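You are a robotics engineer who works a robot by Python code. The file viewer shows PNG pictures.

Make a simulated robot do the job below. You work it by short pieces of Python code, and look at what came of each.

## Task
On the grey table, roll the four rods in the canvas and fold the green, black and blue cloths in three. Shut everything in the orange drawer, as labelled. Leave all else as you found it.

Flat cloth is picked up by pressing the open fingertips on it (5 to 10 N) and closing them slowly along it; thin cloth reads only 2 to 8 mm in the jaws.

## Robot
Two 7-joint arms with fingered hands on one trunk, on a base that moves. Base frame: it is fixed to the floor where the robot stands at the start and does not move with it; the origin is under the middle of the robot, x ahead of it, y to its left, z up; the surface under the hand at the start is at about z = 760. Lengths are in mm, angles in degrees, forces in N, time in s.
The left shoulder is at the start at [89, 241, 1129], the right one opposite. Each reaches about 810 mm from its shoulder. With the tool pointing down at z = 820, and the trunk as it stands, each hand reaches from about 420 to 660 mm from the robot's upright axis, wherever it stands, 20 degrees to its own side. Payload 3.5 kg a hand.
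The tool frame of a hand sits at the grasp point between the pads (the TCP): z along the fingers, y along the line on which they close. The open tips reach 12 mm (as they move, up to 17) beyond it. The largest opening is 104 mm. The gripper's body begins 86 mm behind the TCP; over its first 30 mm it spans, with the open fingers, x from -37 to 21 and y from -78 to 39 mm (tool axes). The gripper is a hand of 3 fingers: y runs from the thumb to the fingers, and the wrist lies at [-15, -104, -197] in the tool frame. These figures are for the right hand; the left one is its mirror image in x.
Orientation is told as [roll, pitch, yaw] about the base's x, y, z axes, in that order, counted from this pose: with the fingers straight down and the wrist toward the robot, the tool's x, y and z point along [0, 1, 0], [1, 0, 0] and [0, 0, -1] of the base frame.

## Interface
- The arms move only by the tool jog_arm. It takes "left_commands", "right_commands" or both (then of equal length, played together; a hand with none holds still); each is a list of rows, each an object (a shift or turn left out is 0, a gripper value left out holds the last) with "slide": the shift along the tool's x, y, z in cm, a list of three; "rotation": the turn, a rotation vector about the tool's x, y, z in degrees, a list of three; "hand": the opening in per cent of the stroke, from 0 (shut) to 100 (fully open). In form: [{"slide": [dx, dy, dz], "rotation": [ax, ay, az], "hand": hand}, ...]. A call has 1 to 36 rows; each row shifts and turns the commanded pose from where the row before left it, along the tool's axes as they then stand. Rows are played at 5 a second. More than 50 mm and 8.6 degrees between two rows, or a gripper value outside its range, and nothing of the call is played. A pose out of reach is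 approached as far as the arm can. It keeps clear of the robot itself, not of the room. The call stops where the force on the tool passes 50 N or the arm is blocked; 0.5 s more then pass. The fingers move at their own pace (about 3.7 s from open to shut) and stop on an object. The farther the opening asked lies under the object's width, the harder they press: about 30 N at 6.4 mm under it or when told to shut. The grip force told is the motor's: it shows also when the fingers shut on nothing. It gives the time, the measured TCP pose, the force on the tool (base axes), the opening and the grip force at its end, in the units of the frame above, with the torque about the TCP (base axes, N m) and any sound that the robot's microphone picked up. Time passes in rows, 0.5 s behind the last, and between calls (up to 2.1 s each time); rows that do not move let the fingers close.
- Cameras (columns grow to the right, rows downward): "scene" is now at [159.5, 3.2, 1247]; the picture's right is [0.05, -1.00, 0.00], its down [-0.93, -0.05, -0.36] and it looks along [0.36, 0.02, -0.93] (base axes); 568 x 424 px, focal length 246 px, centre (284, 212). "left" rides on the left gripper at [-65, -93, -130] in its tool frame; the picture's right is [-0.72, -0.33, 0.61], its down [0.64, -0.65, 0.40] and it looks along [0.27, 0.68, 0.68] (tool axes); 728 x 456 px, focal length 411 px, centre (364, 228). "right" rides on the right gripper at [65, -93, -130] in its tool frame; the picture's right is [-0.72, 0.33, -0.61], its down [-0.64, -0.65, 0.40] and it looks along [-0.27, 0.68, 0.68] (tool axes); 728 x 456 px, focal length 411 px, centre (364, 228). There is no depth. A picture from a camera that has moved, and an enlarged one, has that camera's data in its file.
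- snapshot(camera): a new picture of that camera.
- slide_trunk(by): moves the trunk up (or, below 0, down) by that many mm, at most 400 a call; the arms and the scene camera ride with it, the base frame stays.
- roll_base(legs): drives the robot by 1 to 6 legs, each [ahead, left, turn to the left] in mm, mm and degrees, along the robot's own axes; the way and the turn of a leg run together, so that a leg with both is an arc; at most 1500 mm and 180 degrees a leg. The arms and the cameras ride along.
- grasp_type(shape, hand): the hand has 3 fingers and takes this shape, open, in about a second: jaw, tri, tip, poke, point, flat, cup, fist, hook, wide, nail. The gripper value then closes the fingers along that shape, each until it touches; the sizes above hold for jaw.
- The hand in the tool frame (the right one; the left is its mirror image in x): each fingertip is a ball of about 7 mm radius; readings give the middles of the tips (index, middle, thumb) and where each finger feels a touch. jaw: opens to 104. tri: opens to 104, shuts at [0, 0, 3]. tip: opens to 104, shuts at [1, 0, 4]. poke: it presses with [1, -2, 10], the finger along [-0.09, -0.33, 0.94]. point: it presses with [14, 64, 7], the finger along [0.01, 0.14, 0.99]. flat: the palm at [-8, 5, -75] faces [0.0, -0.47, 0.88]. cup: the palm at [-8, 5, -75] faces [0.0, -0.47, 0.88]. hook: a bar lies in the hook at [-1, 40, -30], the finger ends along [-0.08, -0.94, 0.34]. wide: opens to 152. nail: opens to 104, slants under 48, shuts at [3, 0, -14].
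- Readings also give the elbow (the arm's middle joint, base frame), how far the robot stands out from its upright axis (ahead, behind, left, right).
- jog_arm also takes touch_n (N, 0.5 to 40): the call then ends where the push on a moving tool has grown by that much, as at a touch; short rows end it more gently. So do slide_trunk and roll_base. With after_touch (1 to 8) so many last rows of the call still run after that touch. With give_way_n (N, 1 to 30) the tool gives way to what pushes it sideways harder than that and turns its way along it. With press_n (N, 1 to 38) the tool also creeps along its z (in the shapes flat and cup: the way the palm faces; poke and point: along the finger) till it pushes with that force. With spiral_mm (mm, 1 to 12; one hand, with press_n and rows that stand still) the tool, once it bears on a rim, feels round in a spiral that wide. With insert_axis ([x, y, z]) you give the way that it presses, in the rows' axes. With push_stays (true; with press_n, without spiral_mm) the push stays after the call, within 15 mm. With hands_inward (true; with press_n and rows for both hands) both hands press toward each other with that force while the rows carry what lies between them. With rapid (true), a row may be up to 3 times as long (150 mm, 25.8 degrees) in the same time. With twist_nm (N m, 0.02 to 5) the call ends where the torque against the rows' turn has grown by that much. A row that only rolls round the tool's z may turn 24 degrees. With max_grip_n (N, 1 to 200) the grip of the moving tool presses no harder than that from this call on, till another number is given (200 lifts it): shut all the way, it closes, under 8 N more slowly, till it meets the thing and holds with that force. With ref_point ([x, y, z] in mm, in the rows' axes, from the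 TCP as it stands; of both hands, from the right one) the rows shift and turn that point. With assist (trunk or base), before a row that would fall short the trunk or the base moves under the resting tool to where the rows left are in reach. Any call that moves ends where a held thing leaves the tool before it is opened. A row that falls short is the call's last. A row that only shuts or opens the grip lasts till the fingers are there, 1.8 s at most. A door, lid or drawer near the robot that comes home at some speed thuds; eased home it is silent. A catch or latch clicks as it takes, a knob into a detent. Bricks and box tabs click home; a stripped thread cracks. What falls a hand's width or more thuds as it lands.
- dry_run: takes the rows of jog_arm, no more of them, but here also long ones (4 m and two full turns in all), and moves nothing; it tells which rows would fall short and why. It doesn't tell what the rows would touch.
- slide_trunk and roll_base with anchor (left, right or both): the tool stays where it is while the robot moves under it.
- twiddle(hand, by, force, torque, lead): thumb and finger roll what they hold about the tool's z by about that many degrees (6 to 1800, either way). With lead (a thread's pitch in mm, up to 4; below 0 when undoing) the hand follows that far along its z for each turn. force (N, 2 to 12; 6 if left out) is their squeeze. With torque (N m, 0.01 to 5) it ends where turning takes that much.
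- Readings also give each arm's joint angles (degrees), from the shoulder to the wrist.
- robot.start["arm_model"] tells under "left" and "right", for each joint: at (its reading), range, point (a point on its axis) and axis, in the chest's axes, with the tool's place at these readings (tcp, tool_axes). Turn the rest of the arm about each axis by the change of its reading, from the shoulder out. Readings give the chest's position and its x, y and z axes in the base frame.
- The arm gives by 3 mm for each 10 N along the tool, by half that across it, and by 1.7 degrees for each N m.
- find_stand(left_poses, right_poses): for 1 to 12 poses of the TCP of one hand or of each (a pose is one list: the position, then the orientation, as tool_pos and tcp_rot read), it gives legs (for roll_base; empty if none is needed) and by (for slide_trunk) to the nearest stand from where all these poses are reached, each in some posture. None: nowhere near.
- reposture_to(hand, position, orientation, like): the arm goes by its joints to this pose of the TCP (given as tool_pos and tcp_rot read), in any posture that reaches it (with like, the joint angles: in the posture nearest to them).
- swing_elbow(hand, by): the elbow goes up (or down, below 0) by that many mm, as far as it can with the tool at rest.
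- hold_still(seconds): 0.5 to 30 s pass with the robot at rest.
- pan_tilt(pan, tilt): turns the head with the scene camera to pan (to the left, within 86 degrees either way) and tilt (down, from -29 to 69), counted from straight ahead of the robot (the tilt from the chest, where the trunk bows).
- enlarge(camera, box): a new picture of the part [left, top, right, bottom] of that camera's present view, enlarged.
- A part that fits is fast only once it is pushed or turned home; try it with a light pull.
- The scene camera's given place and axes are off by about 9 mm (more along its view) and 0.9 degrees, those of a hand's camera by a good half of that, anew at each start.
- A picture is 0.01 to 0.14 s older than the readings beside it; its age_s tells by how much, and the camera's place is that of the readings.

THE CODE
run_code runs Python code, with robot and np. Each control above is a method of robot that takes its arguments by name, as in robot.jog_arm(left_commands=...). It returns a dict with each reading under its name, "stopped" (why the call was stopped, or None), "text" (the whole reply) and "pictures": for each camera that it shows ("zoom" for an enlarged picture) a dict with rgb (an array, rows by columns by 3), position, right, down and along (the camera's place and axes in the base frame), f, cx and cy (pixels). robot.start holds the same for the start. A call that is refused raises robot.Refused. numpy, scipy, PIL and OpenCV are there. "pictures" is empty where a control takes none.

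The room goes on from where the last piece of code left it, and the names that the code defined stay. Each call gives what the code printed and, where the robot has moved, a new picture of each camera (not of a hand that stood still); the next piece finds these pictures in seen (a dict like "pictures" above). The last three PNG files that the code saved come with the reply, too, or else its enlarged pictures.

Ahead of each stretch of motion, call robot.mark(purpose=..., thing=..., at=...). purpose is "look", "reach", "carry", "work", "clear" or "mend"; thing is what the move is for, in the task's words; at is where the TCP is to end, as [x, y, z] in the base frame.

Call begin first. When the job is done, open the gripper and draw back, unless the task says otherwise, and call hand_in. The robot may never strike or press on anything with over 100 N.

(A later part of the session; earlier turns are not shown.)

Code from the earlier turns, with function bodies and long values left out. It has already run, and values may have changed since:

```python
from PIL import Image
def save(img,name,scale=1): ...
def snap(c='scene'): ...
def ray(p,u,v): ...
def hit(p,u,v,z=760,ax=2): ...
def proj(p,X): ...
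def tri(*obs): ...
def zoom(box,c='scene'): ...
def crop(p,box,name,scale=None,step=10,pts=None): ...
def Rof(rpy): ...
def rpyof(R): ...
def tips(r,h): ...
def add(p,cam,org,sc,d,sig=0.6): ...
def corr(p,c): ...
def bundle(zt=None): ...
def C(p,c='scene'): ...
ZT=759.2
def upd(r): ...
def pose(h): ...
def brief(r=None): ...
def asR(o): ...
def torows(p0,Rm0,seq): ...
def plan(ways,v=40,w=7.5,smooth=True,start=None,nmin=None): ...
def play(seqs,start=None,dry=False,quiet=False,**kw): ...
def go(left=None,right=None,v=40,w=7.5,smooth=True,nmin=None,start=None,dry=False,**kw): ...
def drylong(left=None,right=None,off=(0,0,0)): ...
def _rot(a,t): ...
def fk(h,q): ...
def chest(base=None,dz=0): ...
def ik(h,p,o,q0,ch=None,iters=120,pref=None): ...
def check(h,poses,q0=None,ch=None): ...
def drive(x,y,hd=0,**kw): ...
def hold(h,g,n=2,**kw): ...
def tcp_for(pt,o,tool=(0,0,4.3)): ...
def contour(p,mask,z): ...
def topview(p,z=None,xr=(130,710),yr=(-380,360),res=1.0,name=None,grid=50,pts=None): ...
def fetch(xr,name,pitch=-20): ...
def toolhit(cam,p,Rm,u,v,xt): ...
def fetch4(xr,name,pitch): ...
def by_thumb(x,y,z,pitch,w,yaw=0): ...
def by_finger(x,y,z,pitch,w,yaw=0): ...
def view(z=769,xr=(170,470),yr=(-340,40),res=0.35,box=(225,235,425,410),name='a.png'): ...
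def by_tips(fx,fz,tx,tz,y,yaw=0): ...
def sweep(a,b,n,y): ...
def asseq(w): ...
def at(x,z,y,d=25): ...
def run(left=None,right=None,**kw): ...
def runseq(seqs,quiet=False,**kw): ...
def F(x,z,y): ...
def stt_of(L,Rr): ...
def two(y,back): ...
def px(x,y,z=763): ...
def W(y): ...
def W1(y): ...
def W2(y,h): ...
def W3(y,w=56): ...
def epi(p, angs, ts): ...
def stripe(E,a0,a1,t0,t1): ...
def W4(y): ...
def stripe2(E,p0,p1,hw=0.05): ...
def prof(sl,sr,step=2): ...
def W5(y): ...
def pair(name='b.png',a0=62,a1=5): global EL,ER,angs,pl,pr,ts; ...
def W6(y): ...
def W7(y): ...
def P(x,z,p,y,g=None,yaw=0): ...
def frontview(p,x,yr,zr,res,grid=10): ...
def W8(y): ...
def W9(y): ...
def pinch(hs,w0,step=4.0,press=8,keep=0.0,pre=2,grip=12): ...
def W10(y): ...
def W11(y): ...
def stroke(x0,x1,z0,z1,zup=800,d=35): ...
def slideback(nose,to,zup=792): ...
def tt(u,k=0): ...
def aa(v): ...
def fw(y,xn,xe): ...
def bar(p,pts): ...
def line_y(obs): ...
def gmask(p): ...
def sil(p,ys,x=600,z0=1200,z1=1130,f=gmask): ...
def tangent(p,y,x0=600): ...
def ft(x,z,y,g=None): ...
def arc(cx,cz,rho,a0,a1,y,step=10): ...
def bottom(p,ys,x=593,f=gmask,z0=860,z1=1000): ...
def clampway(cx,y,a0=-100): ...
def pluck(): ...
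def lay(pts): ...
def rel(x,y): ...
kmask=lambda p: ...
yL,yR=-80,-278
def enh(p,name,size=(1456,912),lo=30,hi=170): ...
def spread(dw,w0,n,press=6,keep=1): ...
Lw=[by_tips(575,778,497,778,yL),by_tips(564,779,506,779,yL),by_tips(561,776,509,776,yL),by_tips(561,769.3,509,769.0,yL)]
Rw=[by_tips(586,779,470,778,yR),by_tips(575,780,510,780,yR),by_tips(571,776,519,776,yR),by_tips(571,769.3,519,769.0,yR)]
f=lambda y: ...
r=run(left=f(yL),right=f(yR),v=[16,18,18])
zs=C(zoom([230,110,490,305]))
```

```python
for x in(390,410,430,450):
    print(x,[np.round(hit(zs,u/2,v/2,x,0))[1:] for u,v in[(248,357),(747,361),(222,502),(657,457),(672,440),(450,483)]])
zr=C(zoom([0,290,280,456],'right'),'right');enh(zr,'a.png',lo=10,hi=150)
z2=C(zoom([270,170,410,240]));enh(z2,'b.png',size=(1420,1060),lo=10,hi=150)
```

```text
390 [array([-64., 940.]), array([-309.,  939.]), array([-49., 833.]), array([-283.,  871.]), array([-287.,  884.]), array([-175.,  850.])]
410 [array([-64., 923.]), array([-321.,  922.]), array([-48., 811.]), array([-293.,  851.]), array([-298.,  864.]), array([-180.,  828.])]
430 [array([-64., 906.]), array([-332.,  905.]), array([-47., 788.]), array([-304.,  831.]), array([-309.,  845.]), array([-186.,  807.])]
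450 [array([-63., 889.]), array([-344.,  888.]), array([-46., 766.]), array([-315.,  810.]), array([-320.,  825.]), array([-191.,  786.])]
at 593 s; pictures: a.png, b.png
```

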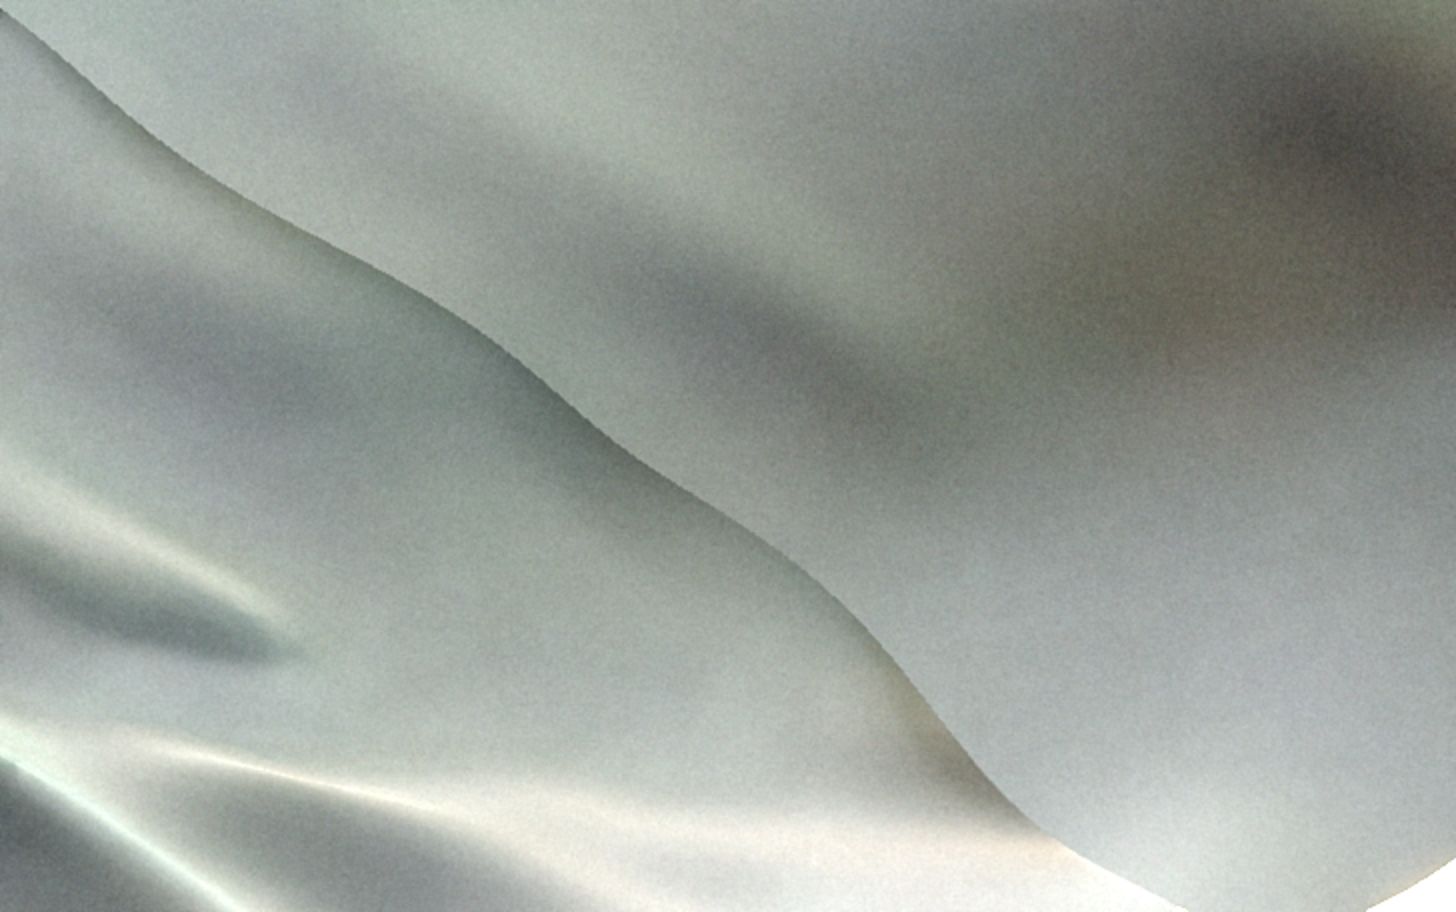

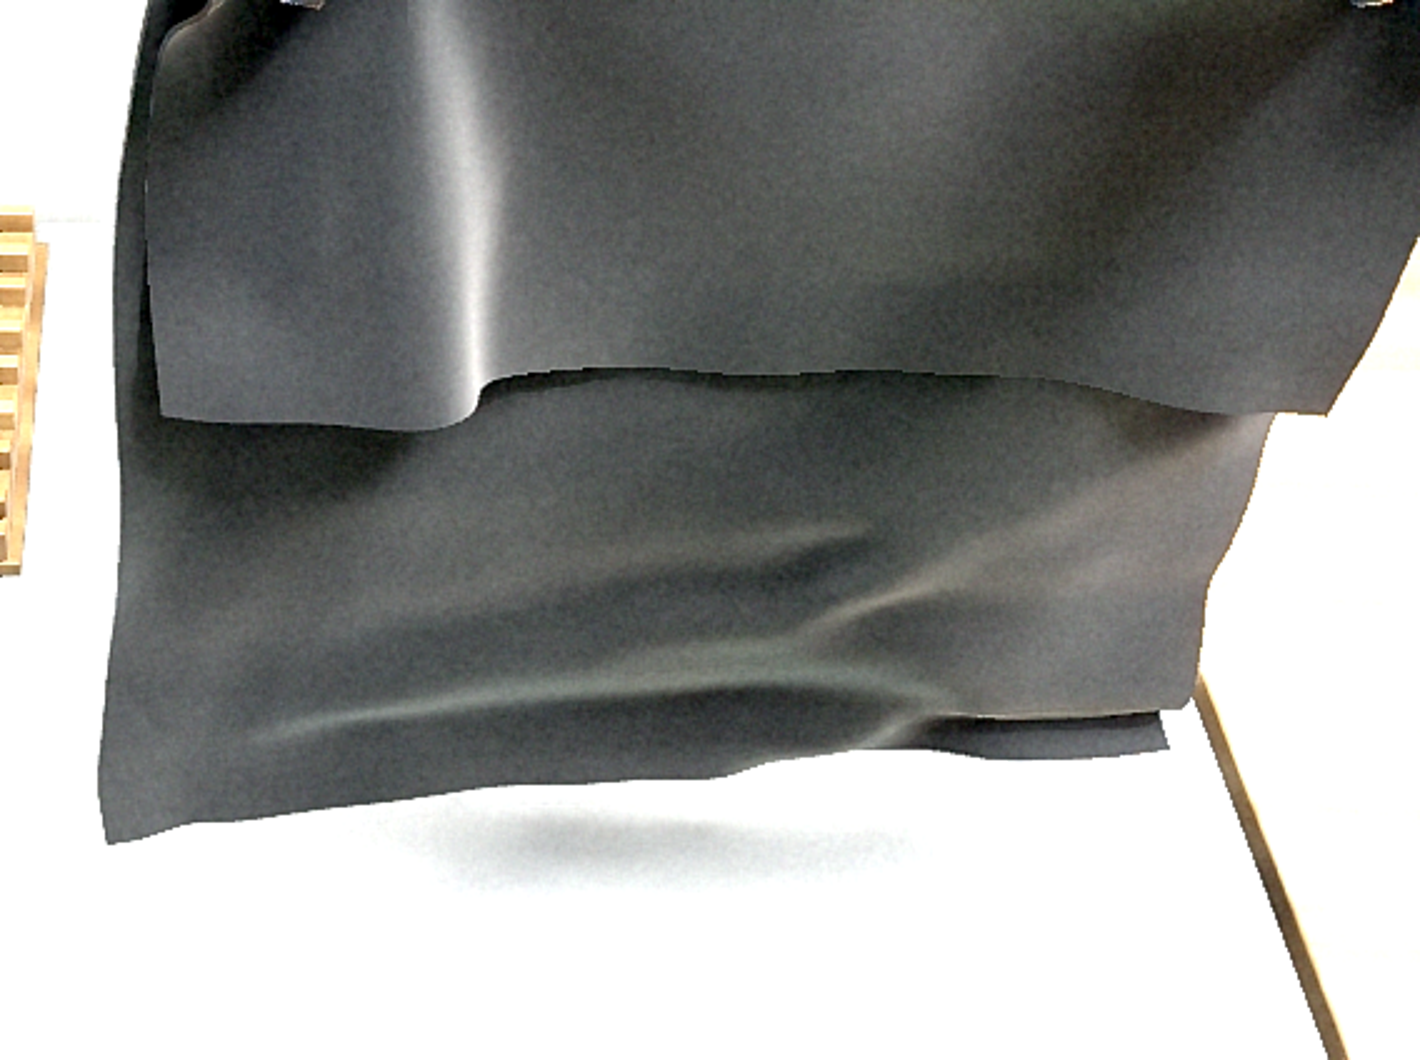

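```python
yL,yR=-86,-285
Lw,Rw=lay([(300,285,-22),(235,256,-20),(275,228,-16),(345,226,-12)])
go(left=Lw,right=Rw,v=[24,18,14,14],dry=True)
```

```text
17 rows: right hand would fall short: row 7, 8 (row 7: joint 4 at its end (1 is at the shoulder); short by 18.0 mm and 0.0 degrees; another posture of the arm reaches the last pose; with assist the robot looks for a place from which the rows are in reach)
left fingertips at the last pose, as now bent (base frame): [[353.0, -93.0, 987.0], [353.0, -75.0, 987.0], [340.0, -86.0, 987.0]]
right fingertips at the last pose, as now bent (base frame): [[353.0, -280.0, 988.0], [350.0, -296.0, 988.0], [340.0, -284.0, 986.0]]
at 594 s; pictures: scene
```

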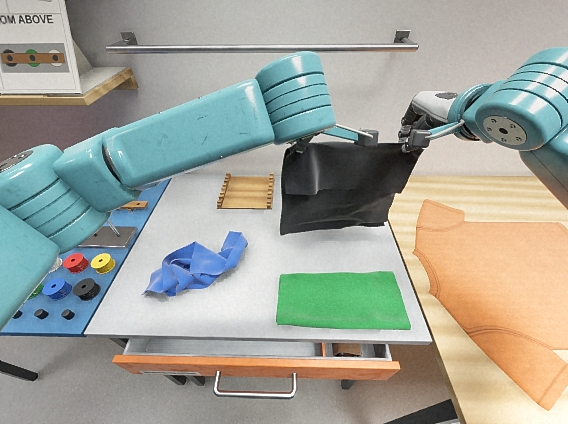

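```python
zs=C(zoom([230,110,490,305]));Image.fromarray(zs['rgb']).resize((1136,848),Image.BICUBIC).point(lambda v:int(255*(v/255)**0.65)).save('b.png')
z2=C(zoom([270,170,410,250]));enh(z2,'a.png',size=(1420,1060),lo=10,hi=150)
```

```text
at 594 s; pictures: b.png, a.png
```

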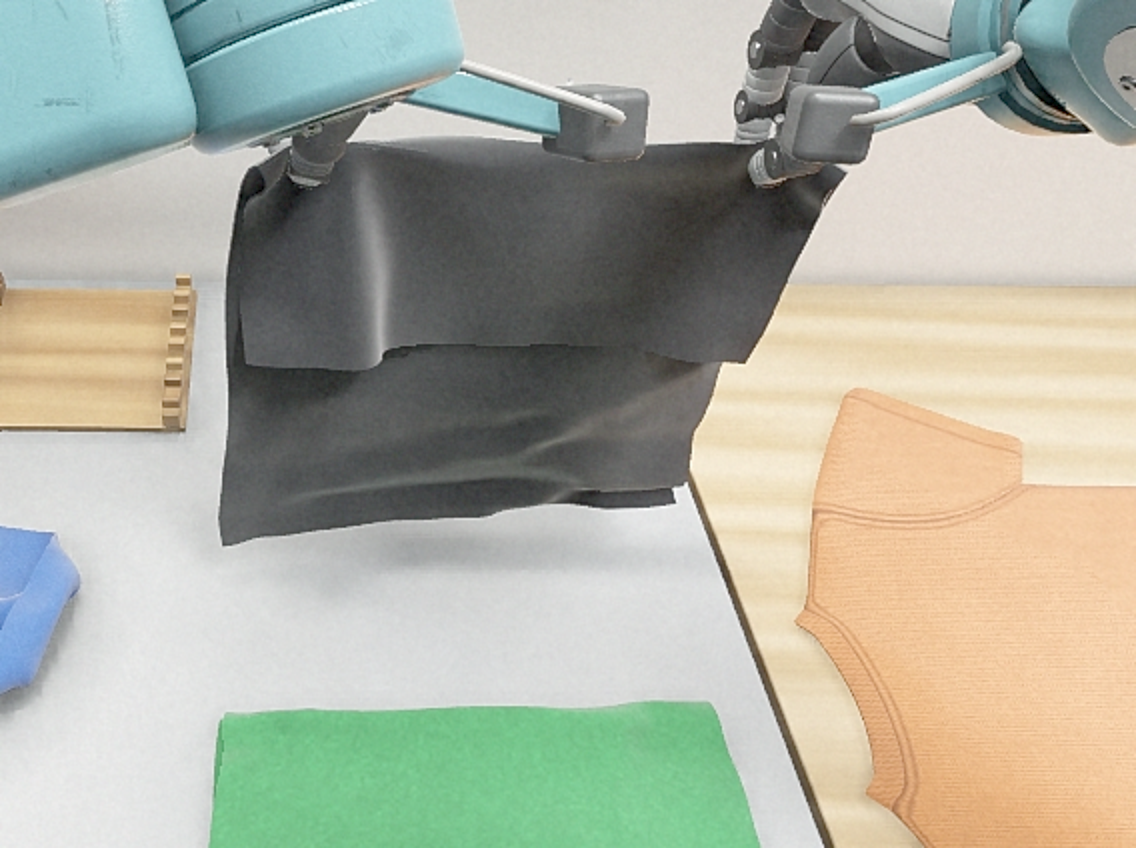

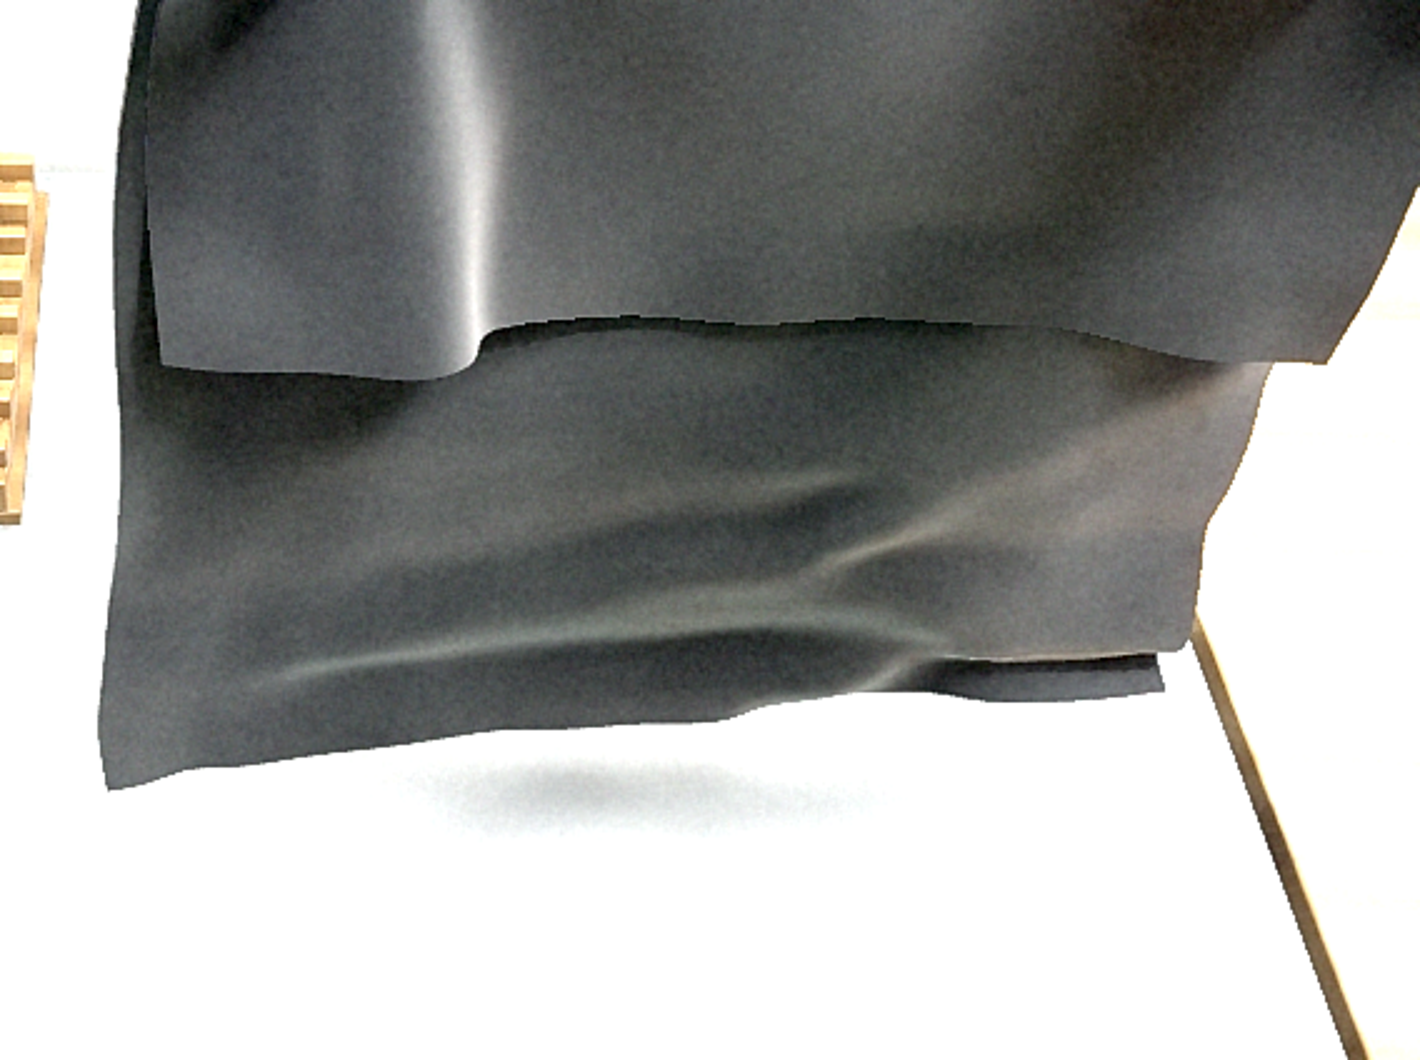

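```python
robot.mark(purpose='work',thing='black cloth',at=[350,-185,985])
Lw,Rw=lay([(300,286,-20),(258,272,-16),(262,250,-14),(278,228,-12),(305,220,-12),(350,218,-12)])
go(left=Lw,right=Rw,v=[22,14,10,10,10,12],dry=True)
```

```text
20 rows: every row is in reach
left fingertips at the last pose, as now bent (base frame): [[358.0, -93.0, 979.0], [358.0, -75.0, 979.0], [344.0, -86.0, 978.0]]
right fingertips at the last pose, as now bent (base frame): [[358.0, -280.0, 980.0], [354.0, -296.0, 980.0], [345.0, -284.0, 978.0]]
at 594 s; pictures: scene
```

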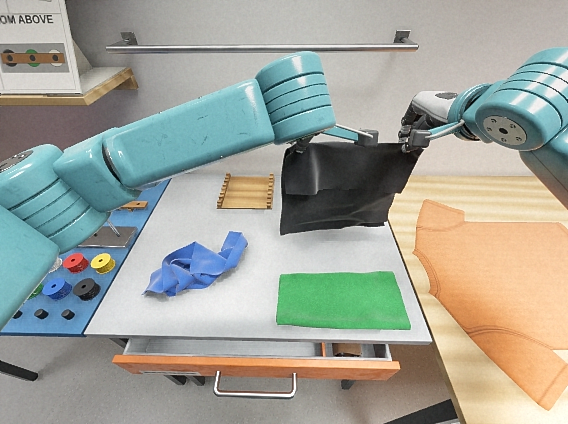

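```python
r=run(left=Lw,right=Rw,v=[20,12,8,9,10,12])
zs=C(zoom([255,200,435,335]));Image.fromarray(zs['rgb']).resize((1420,1060),Image.BICUBIC).point(lambda v:int(255*(v/255)**0.6)).save('b.png')
topview(zs,z=762,xr=(200,480),yr=(-360,-10),res=0.33,grid=20).point(lambda v:int(255*(v/255)**0.6)).save('a.png')
```

```text
t 598.6 stopped None base [-217.9, -78.7, 0.5] trunk [-231.0, 523.0]
  left [348.1, -86.1, 980.9] [0.0, -12.0, 0.0] F [-0.1, -1.7, -0.1] w 5.5 g 11.6 q [104.4, 13.2, -90.1, 102.0, 44.4, -88.7, 88.8] el [168.0, 206.0, 1150.0]
  right [348.6, -285.2, 980.5] [-0.2, -12.2, 0.1] F [-0.2, 0.6, -0.7] w 2.7 g 12.1 q [68.1, 45.0, -45.8, 121.9, 35.7, -91.9, 53.8] el [78.0, -516.0, 1026.0]
   > left joints allow a turn about the tool's z of: [150.0, -100.0]
   > right joints allow a turn about the tool's z of: [110.0, -220.0]
at 599 s; pictures: scene, right, left, b.png, a.png
```

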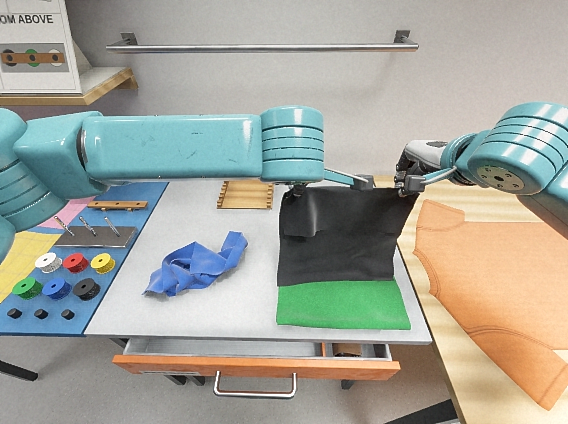

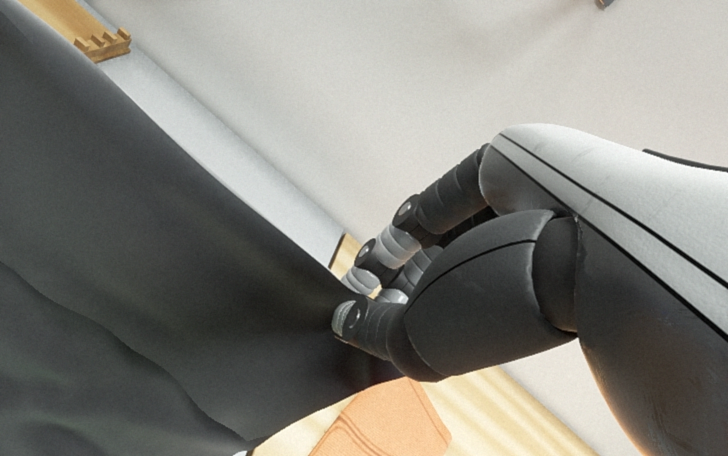

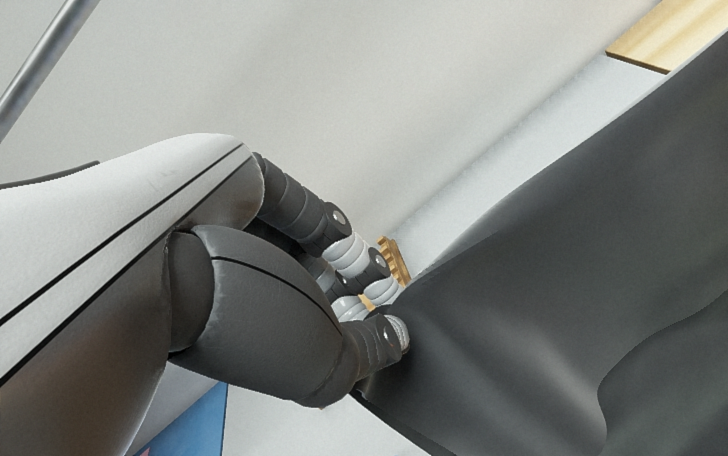

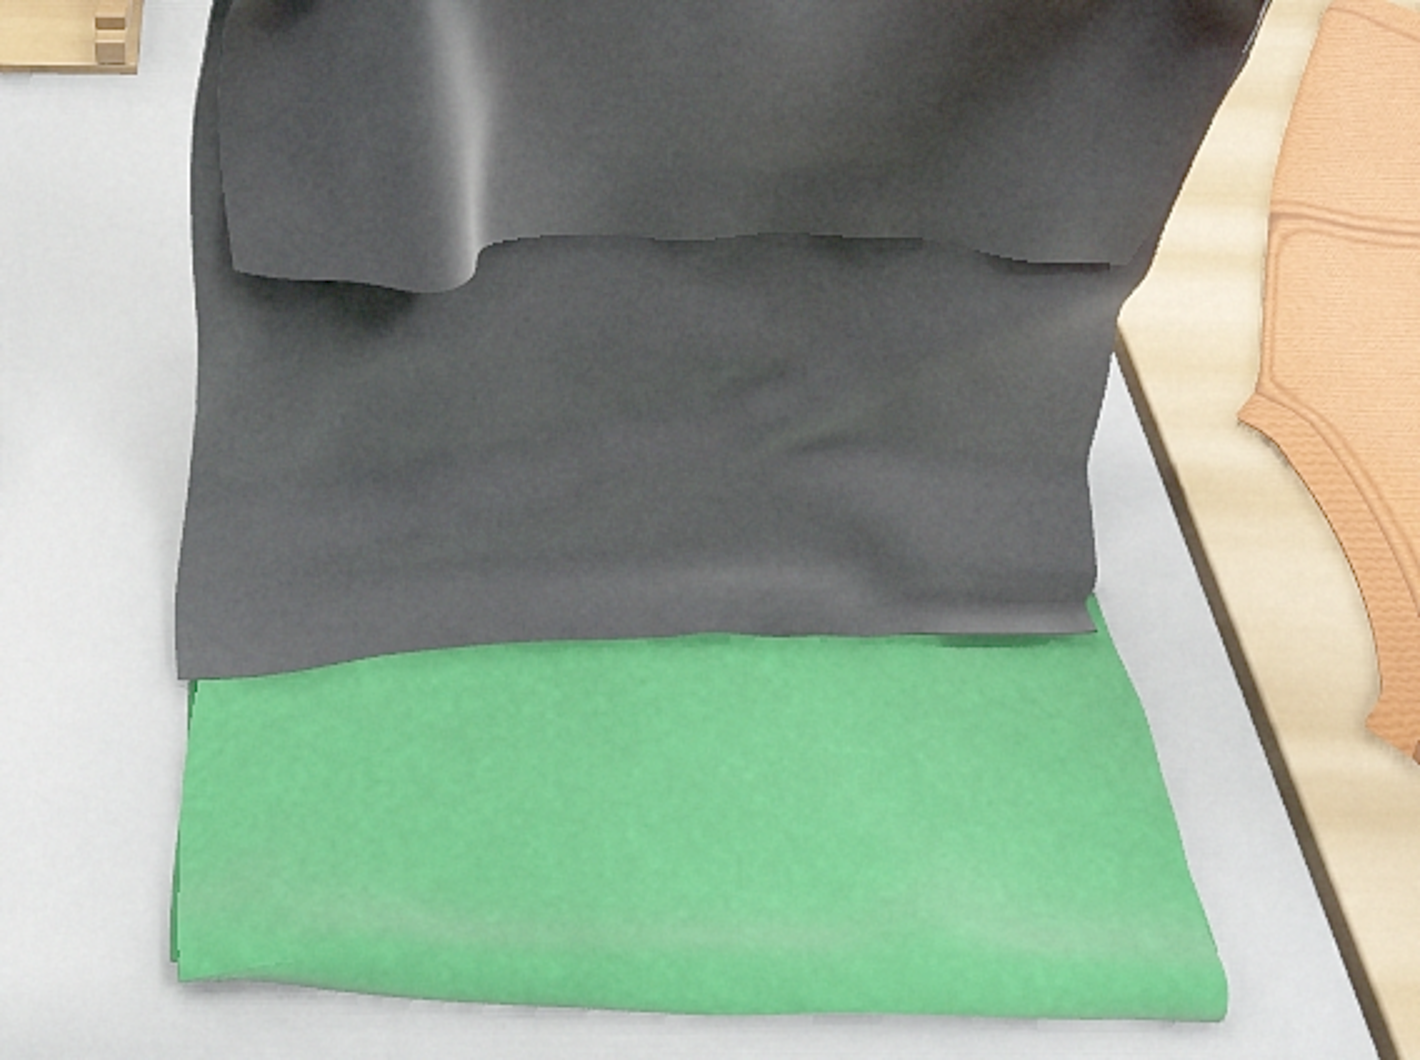

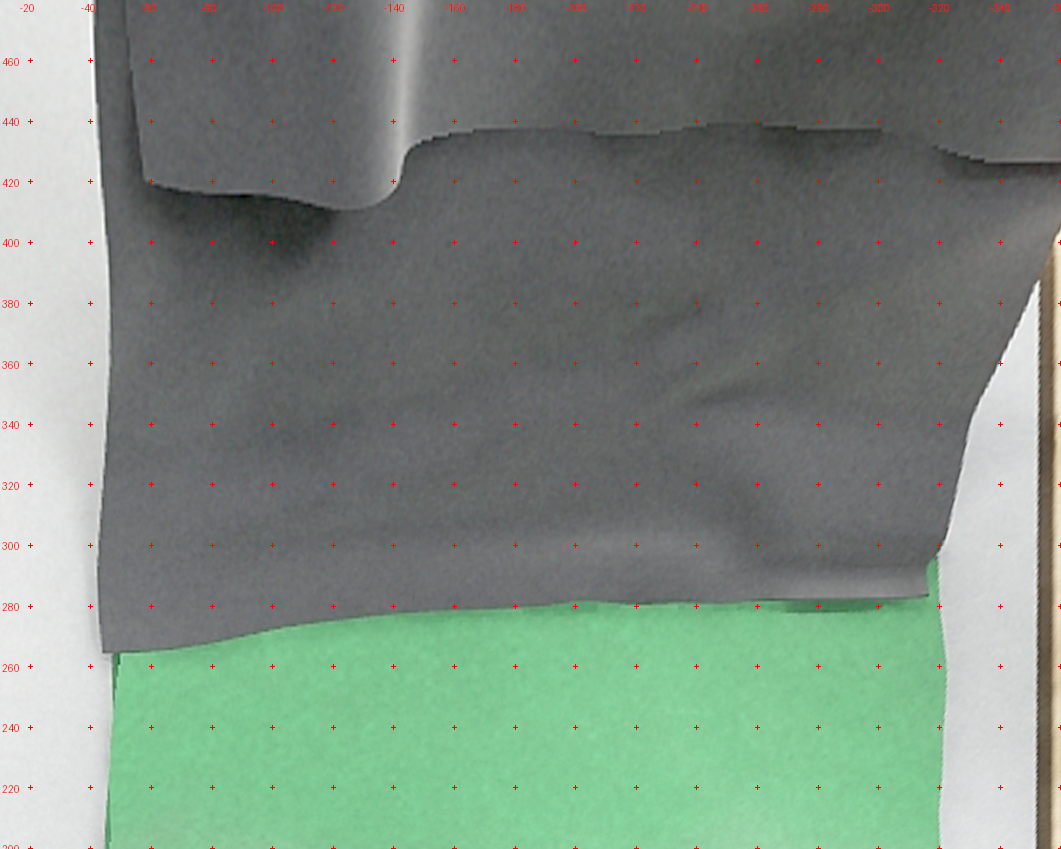

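```python
robot.mark(purpose='work',thing='black cloth',at=[452,-185,886])
Lw,Rw=lay([(392,216,-12),(452,125,-10)])
r=run(left=Lw,right=Rw,v=[10,12])
zs=C(zoom([255,200,435,335]));Image.fromarray(zs['rgb']).resize((1420,1060),Image.BICUBIC).point(lambda v:int(255*(v/255)**0.6)).save('b.png')
topview(zs,z=762,xr=(250,530),yr=(-360,-10),res=0.33,grid=20).point(lambda v:int(255*(v/255)**0.6)).save('a.png')
```

```text
t 602.6 stopped None base [-217.9, -78.7, 0.5] trunk [-231.0, 523.0]
  left [451.9, -85.7, 887.4] [0.2, -10.2, -0.1] F [-0.1, -1.5, 0.2] w 5.5 g 12.1 q [94.4, 5.5, -94.0, 70.1, 39.4, -67.0, 76.8] el [169.0, 166.0, 1097.0]
  right [451.9, -284.1, 888.1] [0.0, -9.8, 0.1] F [0.0, 0.4, 0.1] w 2.7 g 12.0 q [66.7, 34.4, -51.4, 91.0, 29.6, -71.4, 44.2] el [101.0, -468.0, 1001.1]
   > left joints allow a turn about the tool's z of: [80.0, -50.0]
   > right joints allow a turn about the tool's z of: [100.0, -90.0]
at 603 s; pictures: scene, right, left, b.png, a.png
```

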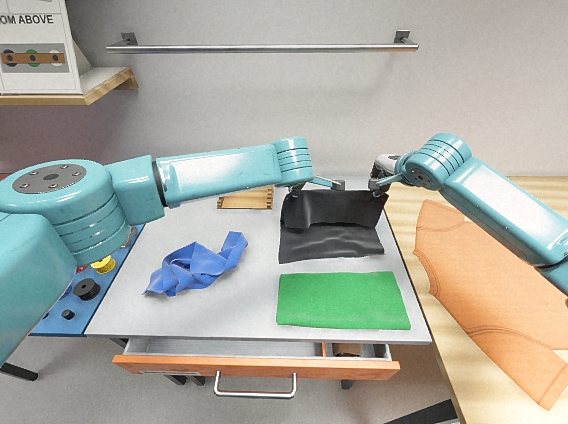

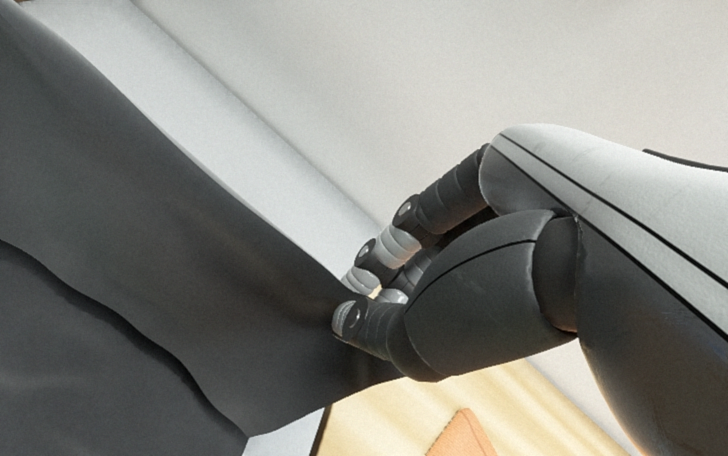

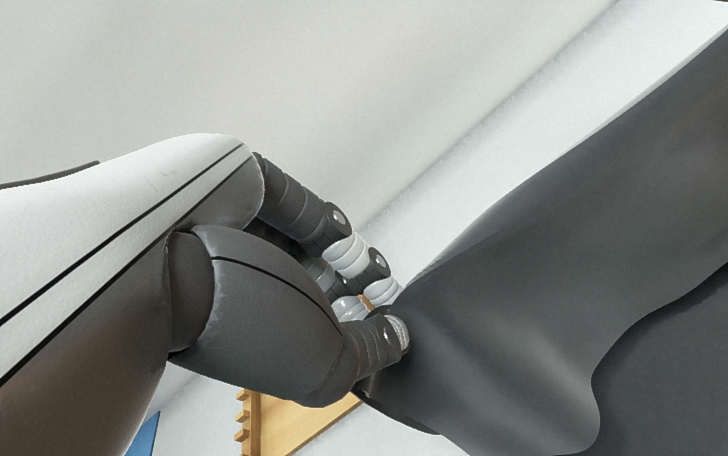

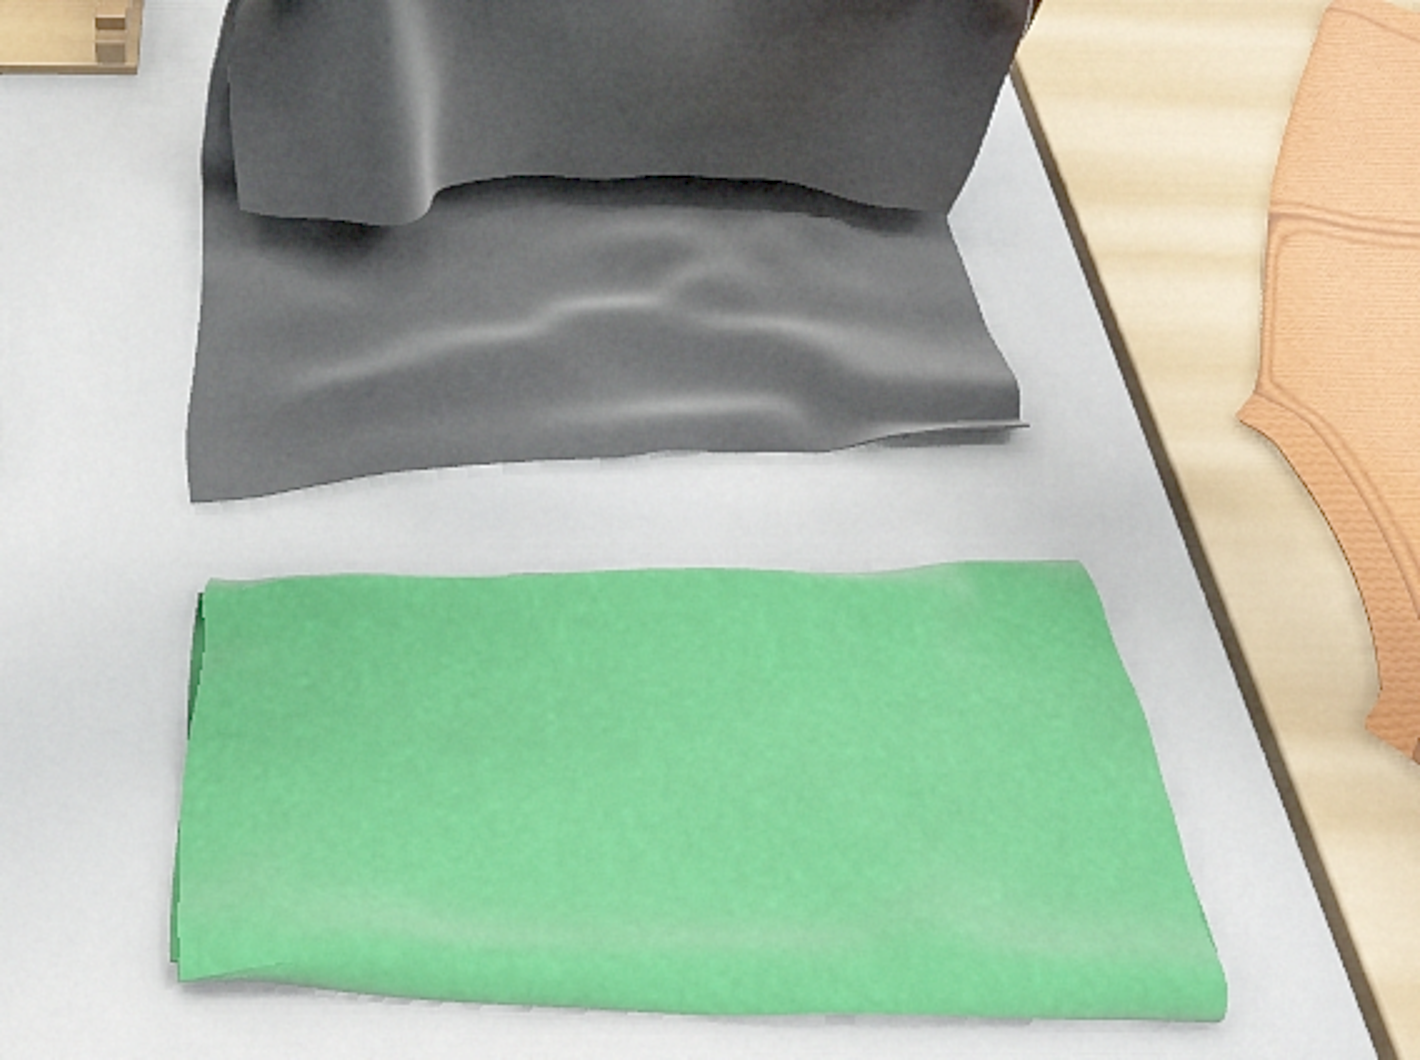

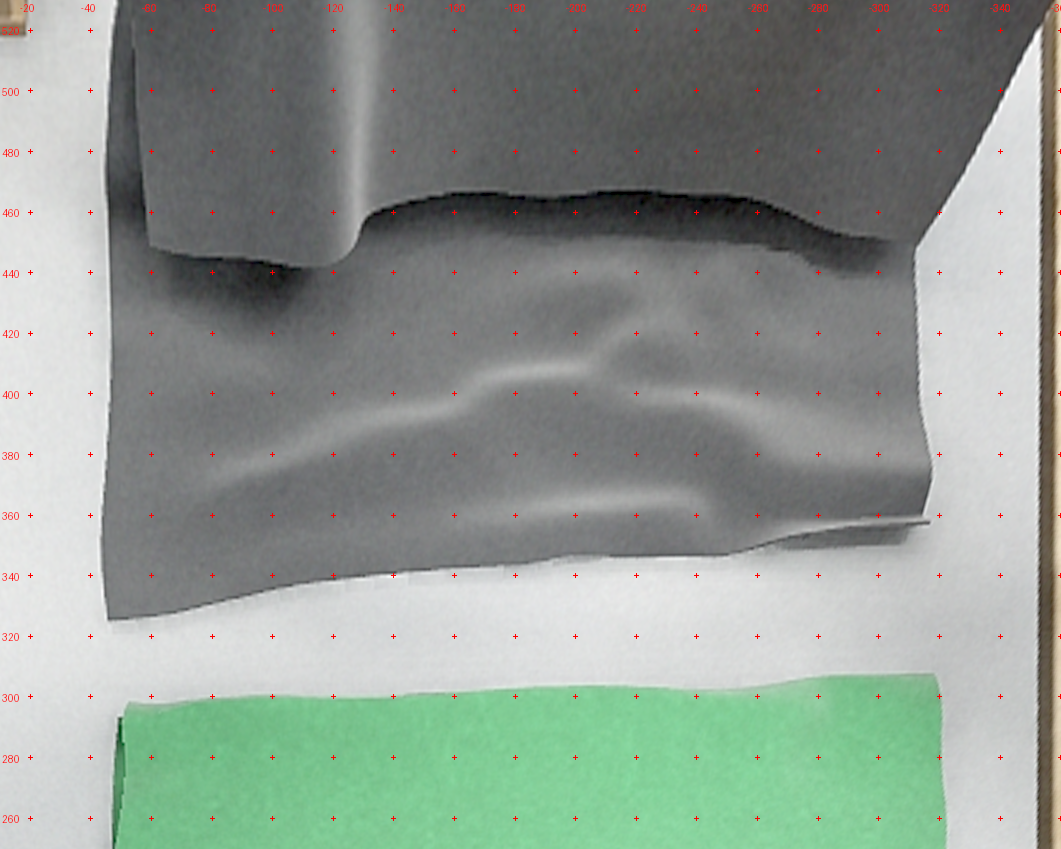

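```python
robot.mark(purpose='work',thing='black cloth',at=[340,-185,778])
Lw,Rw=lay([(463,117,-10),(460,108,-10),(444,99,-12),(394,71,-16),(360,42,-20),(340,18,-22)])
r=run(left=Lw,right=Rw,v=[7,6,9,12,11,8])
zs=C(zoom([255,200,435,335]));Image.fromarray(zs['rgb']).resize((1420,1060),Image.BICUBIC).point(lambda v:int(255*(v/255)**0.6)).save('b.png')
topview(zs,z=766,xr=(250,530),yr=(-360,-10),res=0.33,grid=20).point(lambda v:int(255*(v/255)**0.6)).save('a.png')
```

```text
t 607.4 stopped None base [-217.9, -78.7, 0.5] trunk [-231.0, 523.0]
  left [338.6, -86.7, 780.7] [-0.4, -21.5, 0.1] F [0.2, -1.2, 0.0] w 5.5 g 11.9 q [80.4, 10.4, -106.9, 95.4, 7.4, -81.7, 105.8] el [148.0, 192.0, 1020.0]
  right [339.3, -285.0, 779.9] [0.3, -22.1, 0.0] F [0.0, 0.0, 0.3] w 2.7 g 12.3 q [37.8, 46.0, -55.1, 114.6, -6.0, -61.2, 69.9] el [-7.0, -518.0, 939.0]
   > left joints allow a turn about the tool's z of: [190.0, -110.0]
   > right joints allow a turn about the tool's z of: [150.0, -60.0]
at 607 s; pictures: scene, right, left, b.png, a.png
```

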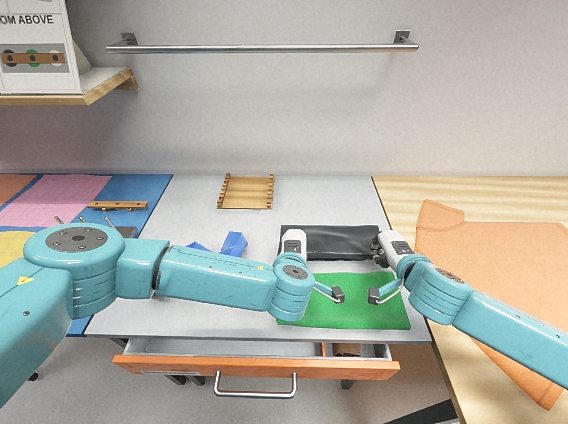

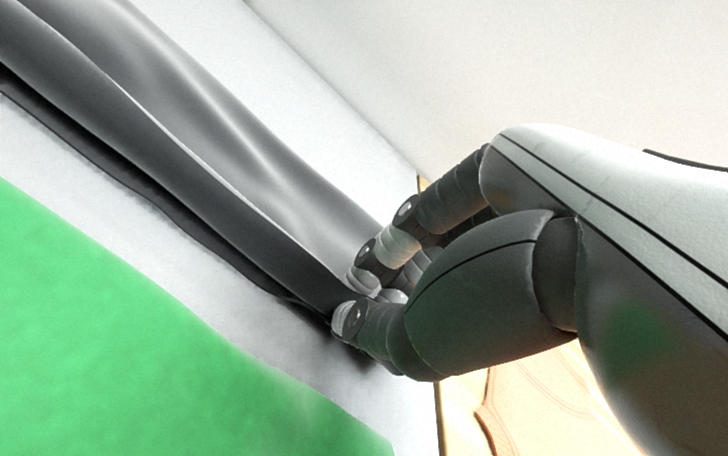

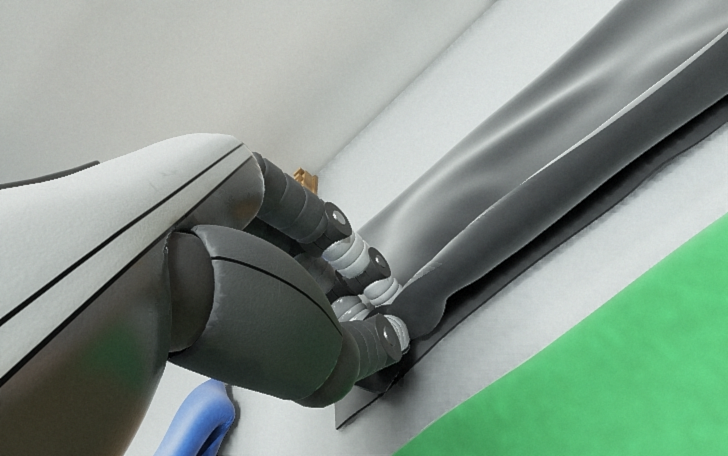

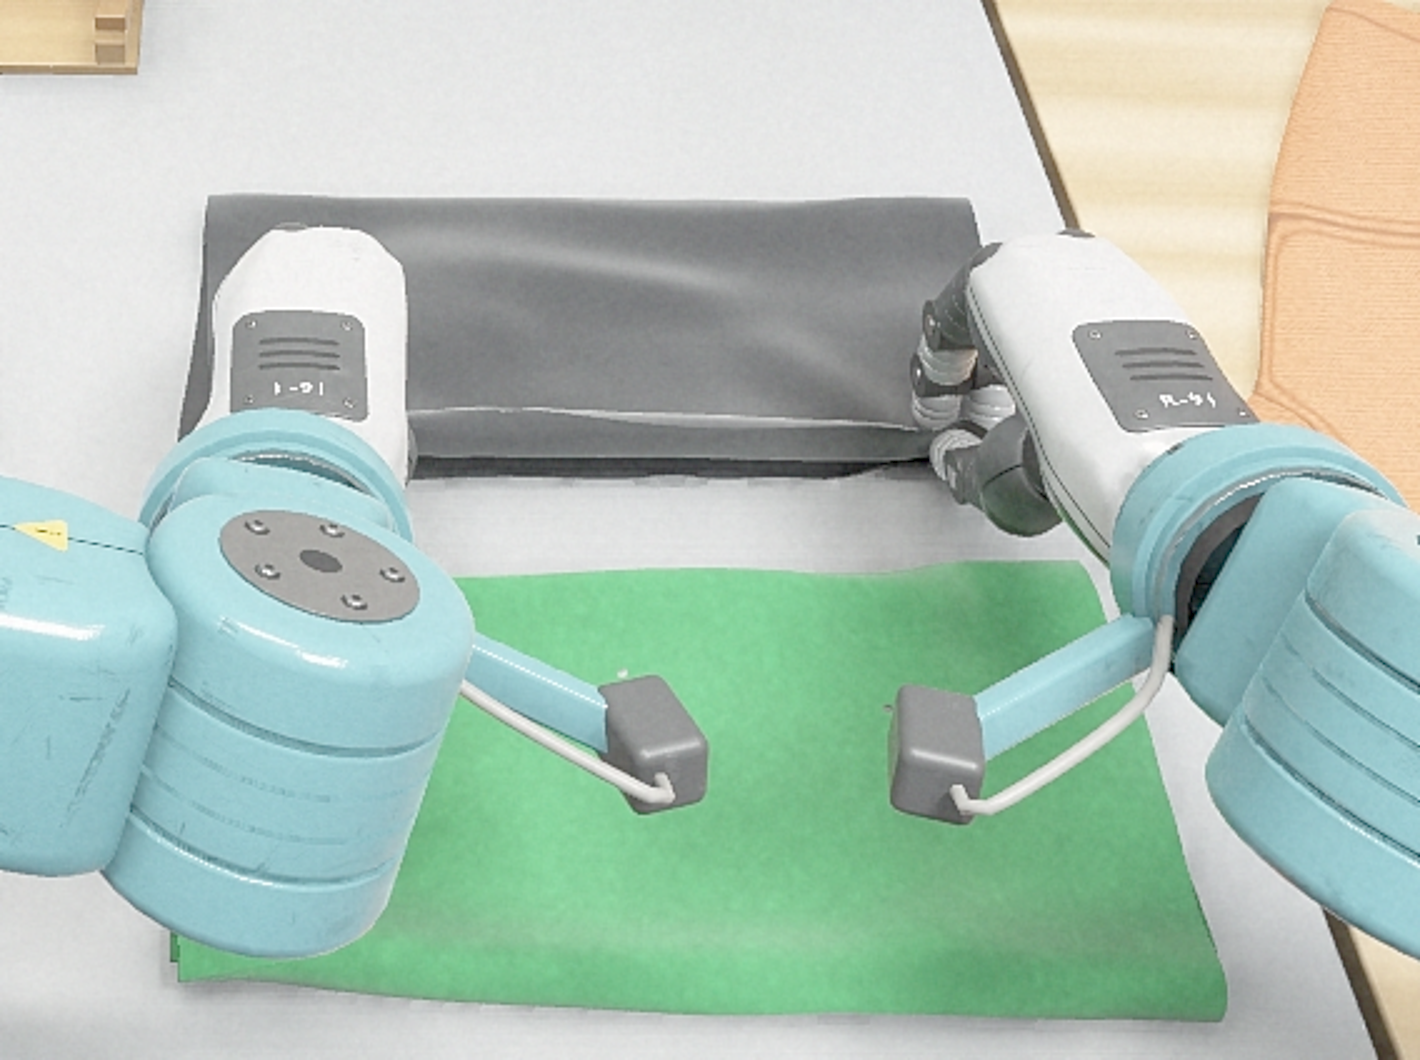

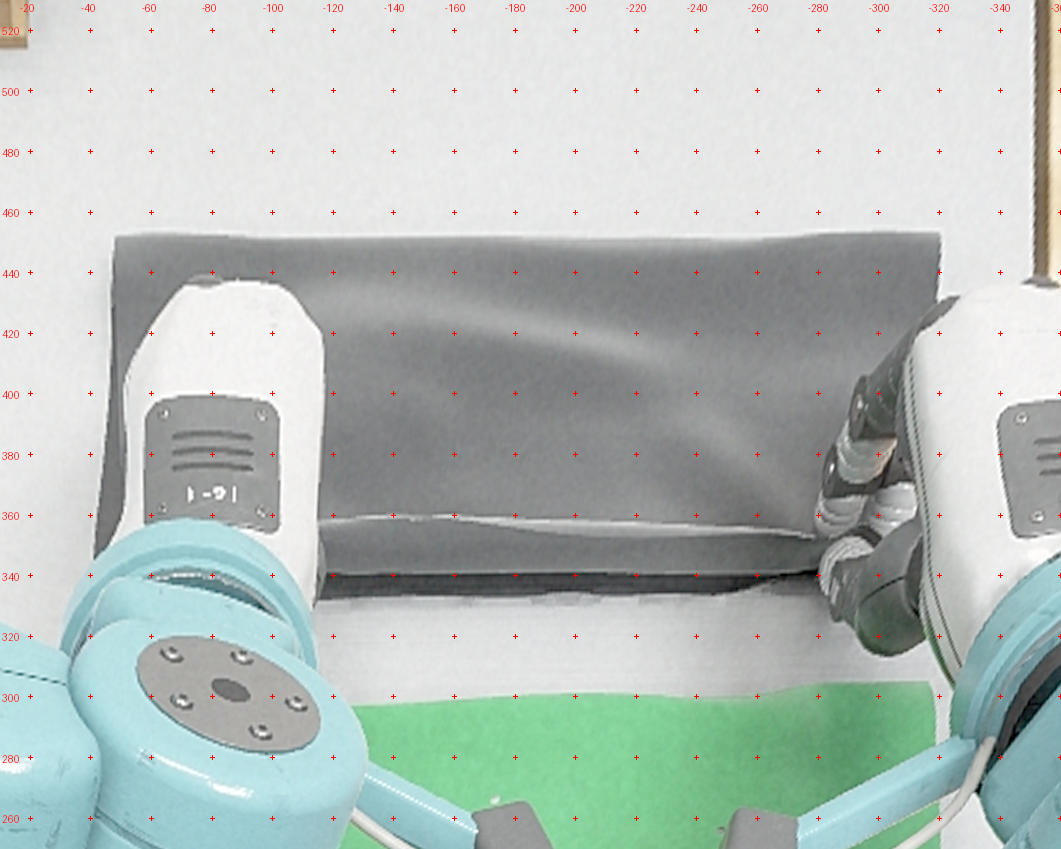

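```python
robot.mark(purpose='clear',thing='black cloth',at=[320,-185,830])
def rel2(x,y): return [P(x-1,ZT+20,-20,y,10),P(x-3,ZT+22,-18,y,18),P(x-12,ZT+38,-14,y,20),P(x-25,ZT+70,-8,y,30)]
r=run(left=rel2(340,yL),right=rel2(340,yR),v=[5,5,8,14],nmin=[2,1,0,0])
zs=C(zoom([255,200,435,335]));Image.fromarray(zs['rgb']).resize((1420,1060),Image.BICUBIC).point(lambda v:int(255*(v/255)**0.6)).save('b.png')
```

```text
t 609.5 stopped None base [-217.9, -78.7, 0.5] trunk [-231.0, 523.0]
  left [314.4, -85.9, 832.5] [0.2, -8.3, 0.0] F [-0.5, -1.5, -0.4] w 29.3 g 0.1 q [87.0, 12.7, -97.8, 102.1, 28.9, -85.3, 95.8] el [159.0, 204.0, 1057.0]
  right [313.8, -284.9, 832.2] [-0.3, -8.0, -0.3] F [0.2, 0.0, -0.4] w 31.2 g 0.1 q [48.1, 47.3, -51.5, 121.9, 20.2, -79.2, 59.5] el [23.0, -524.0, 967.0]
   > left joints allow a turn about the tool's z of: [70.0, -110.0]
   > right joints allow a turn about the tool's z of: [50.0, -230.0]
at 609 s; pictures: scene, right, left, b.png
```

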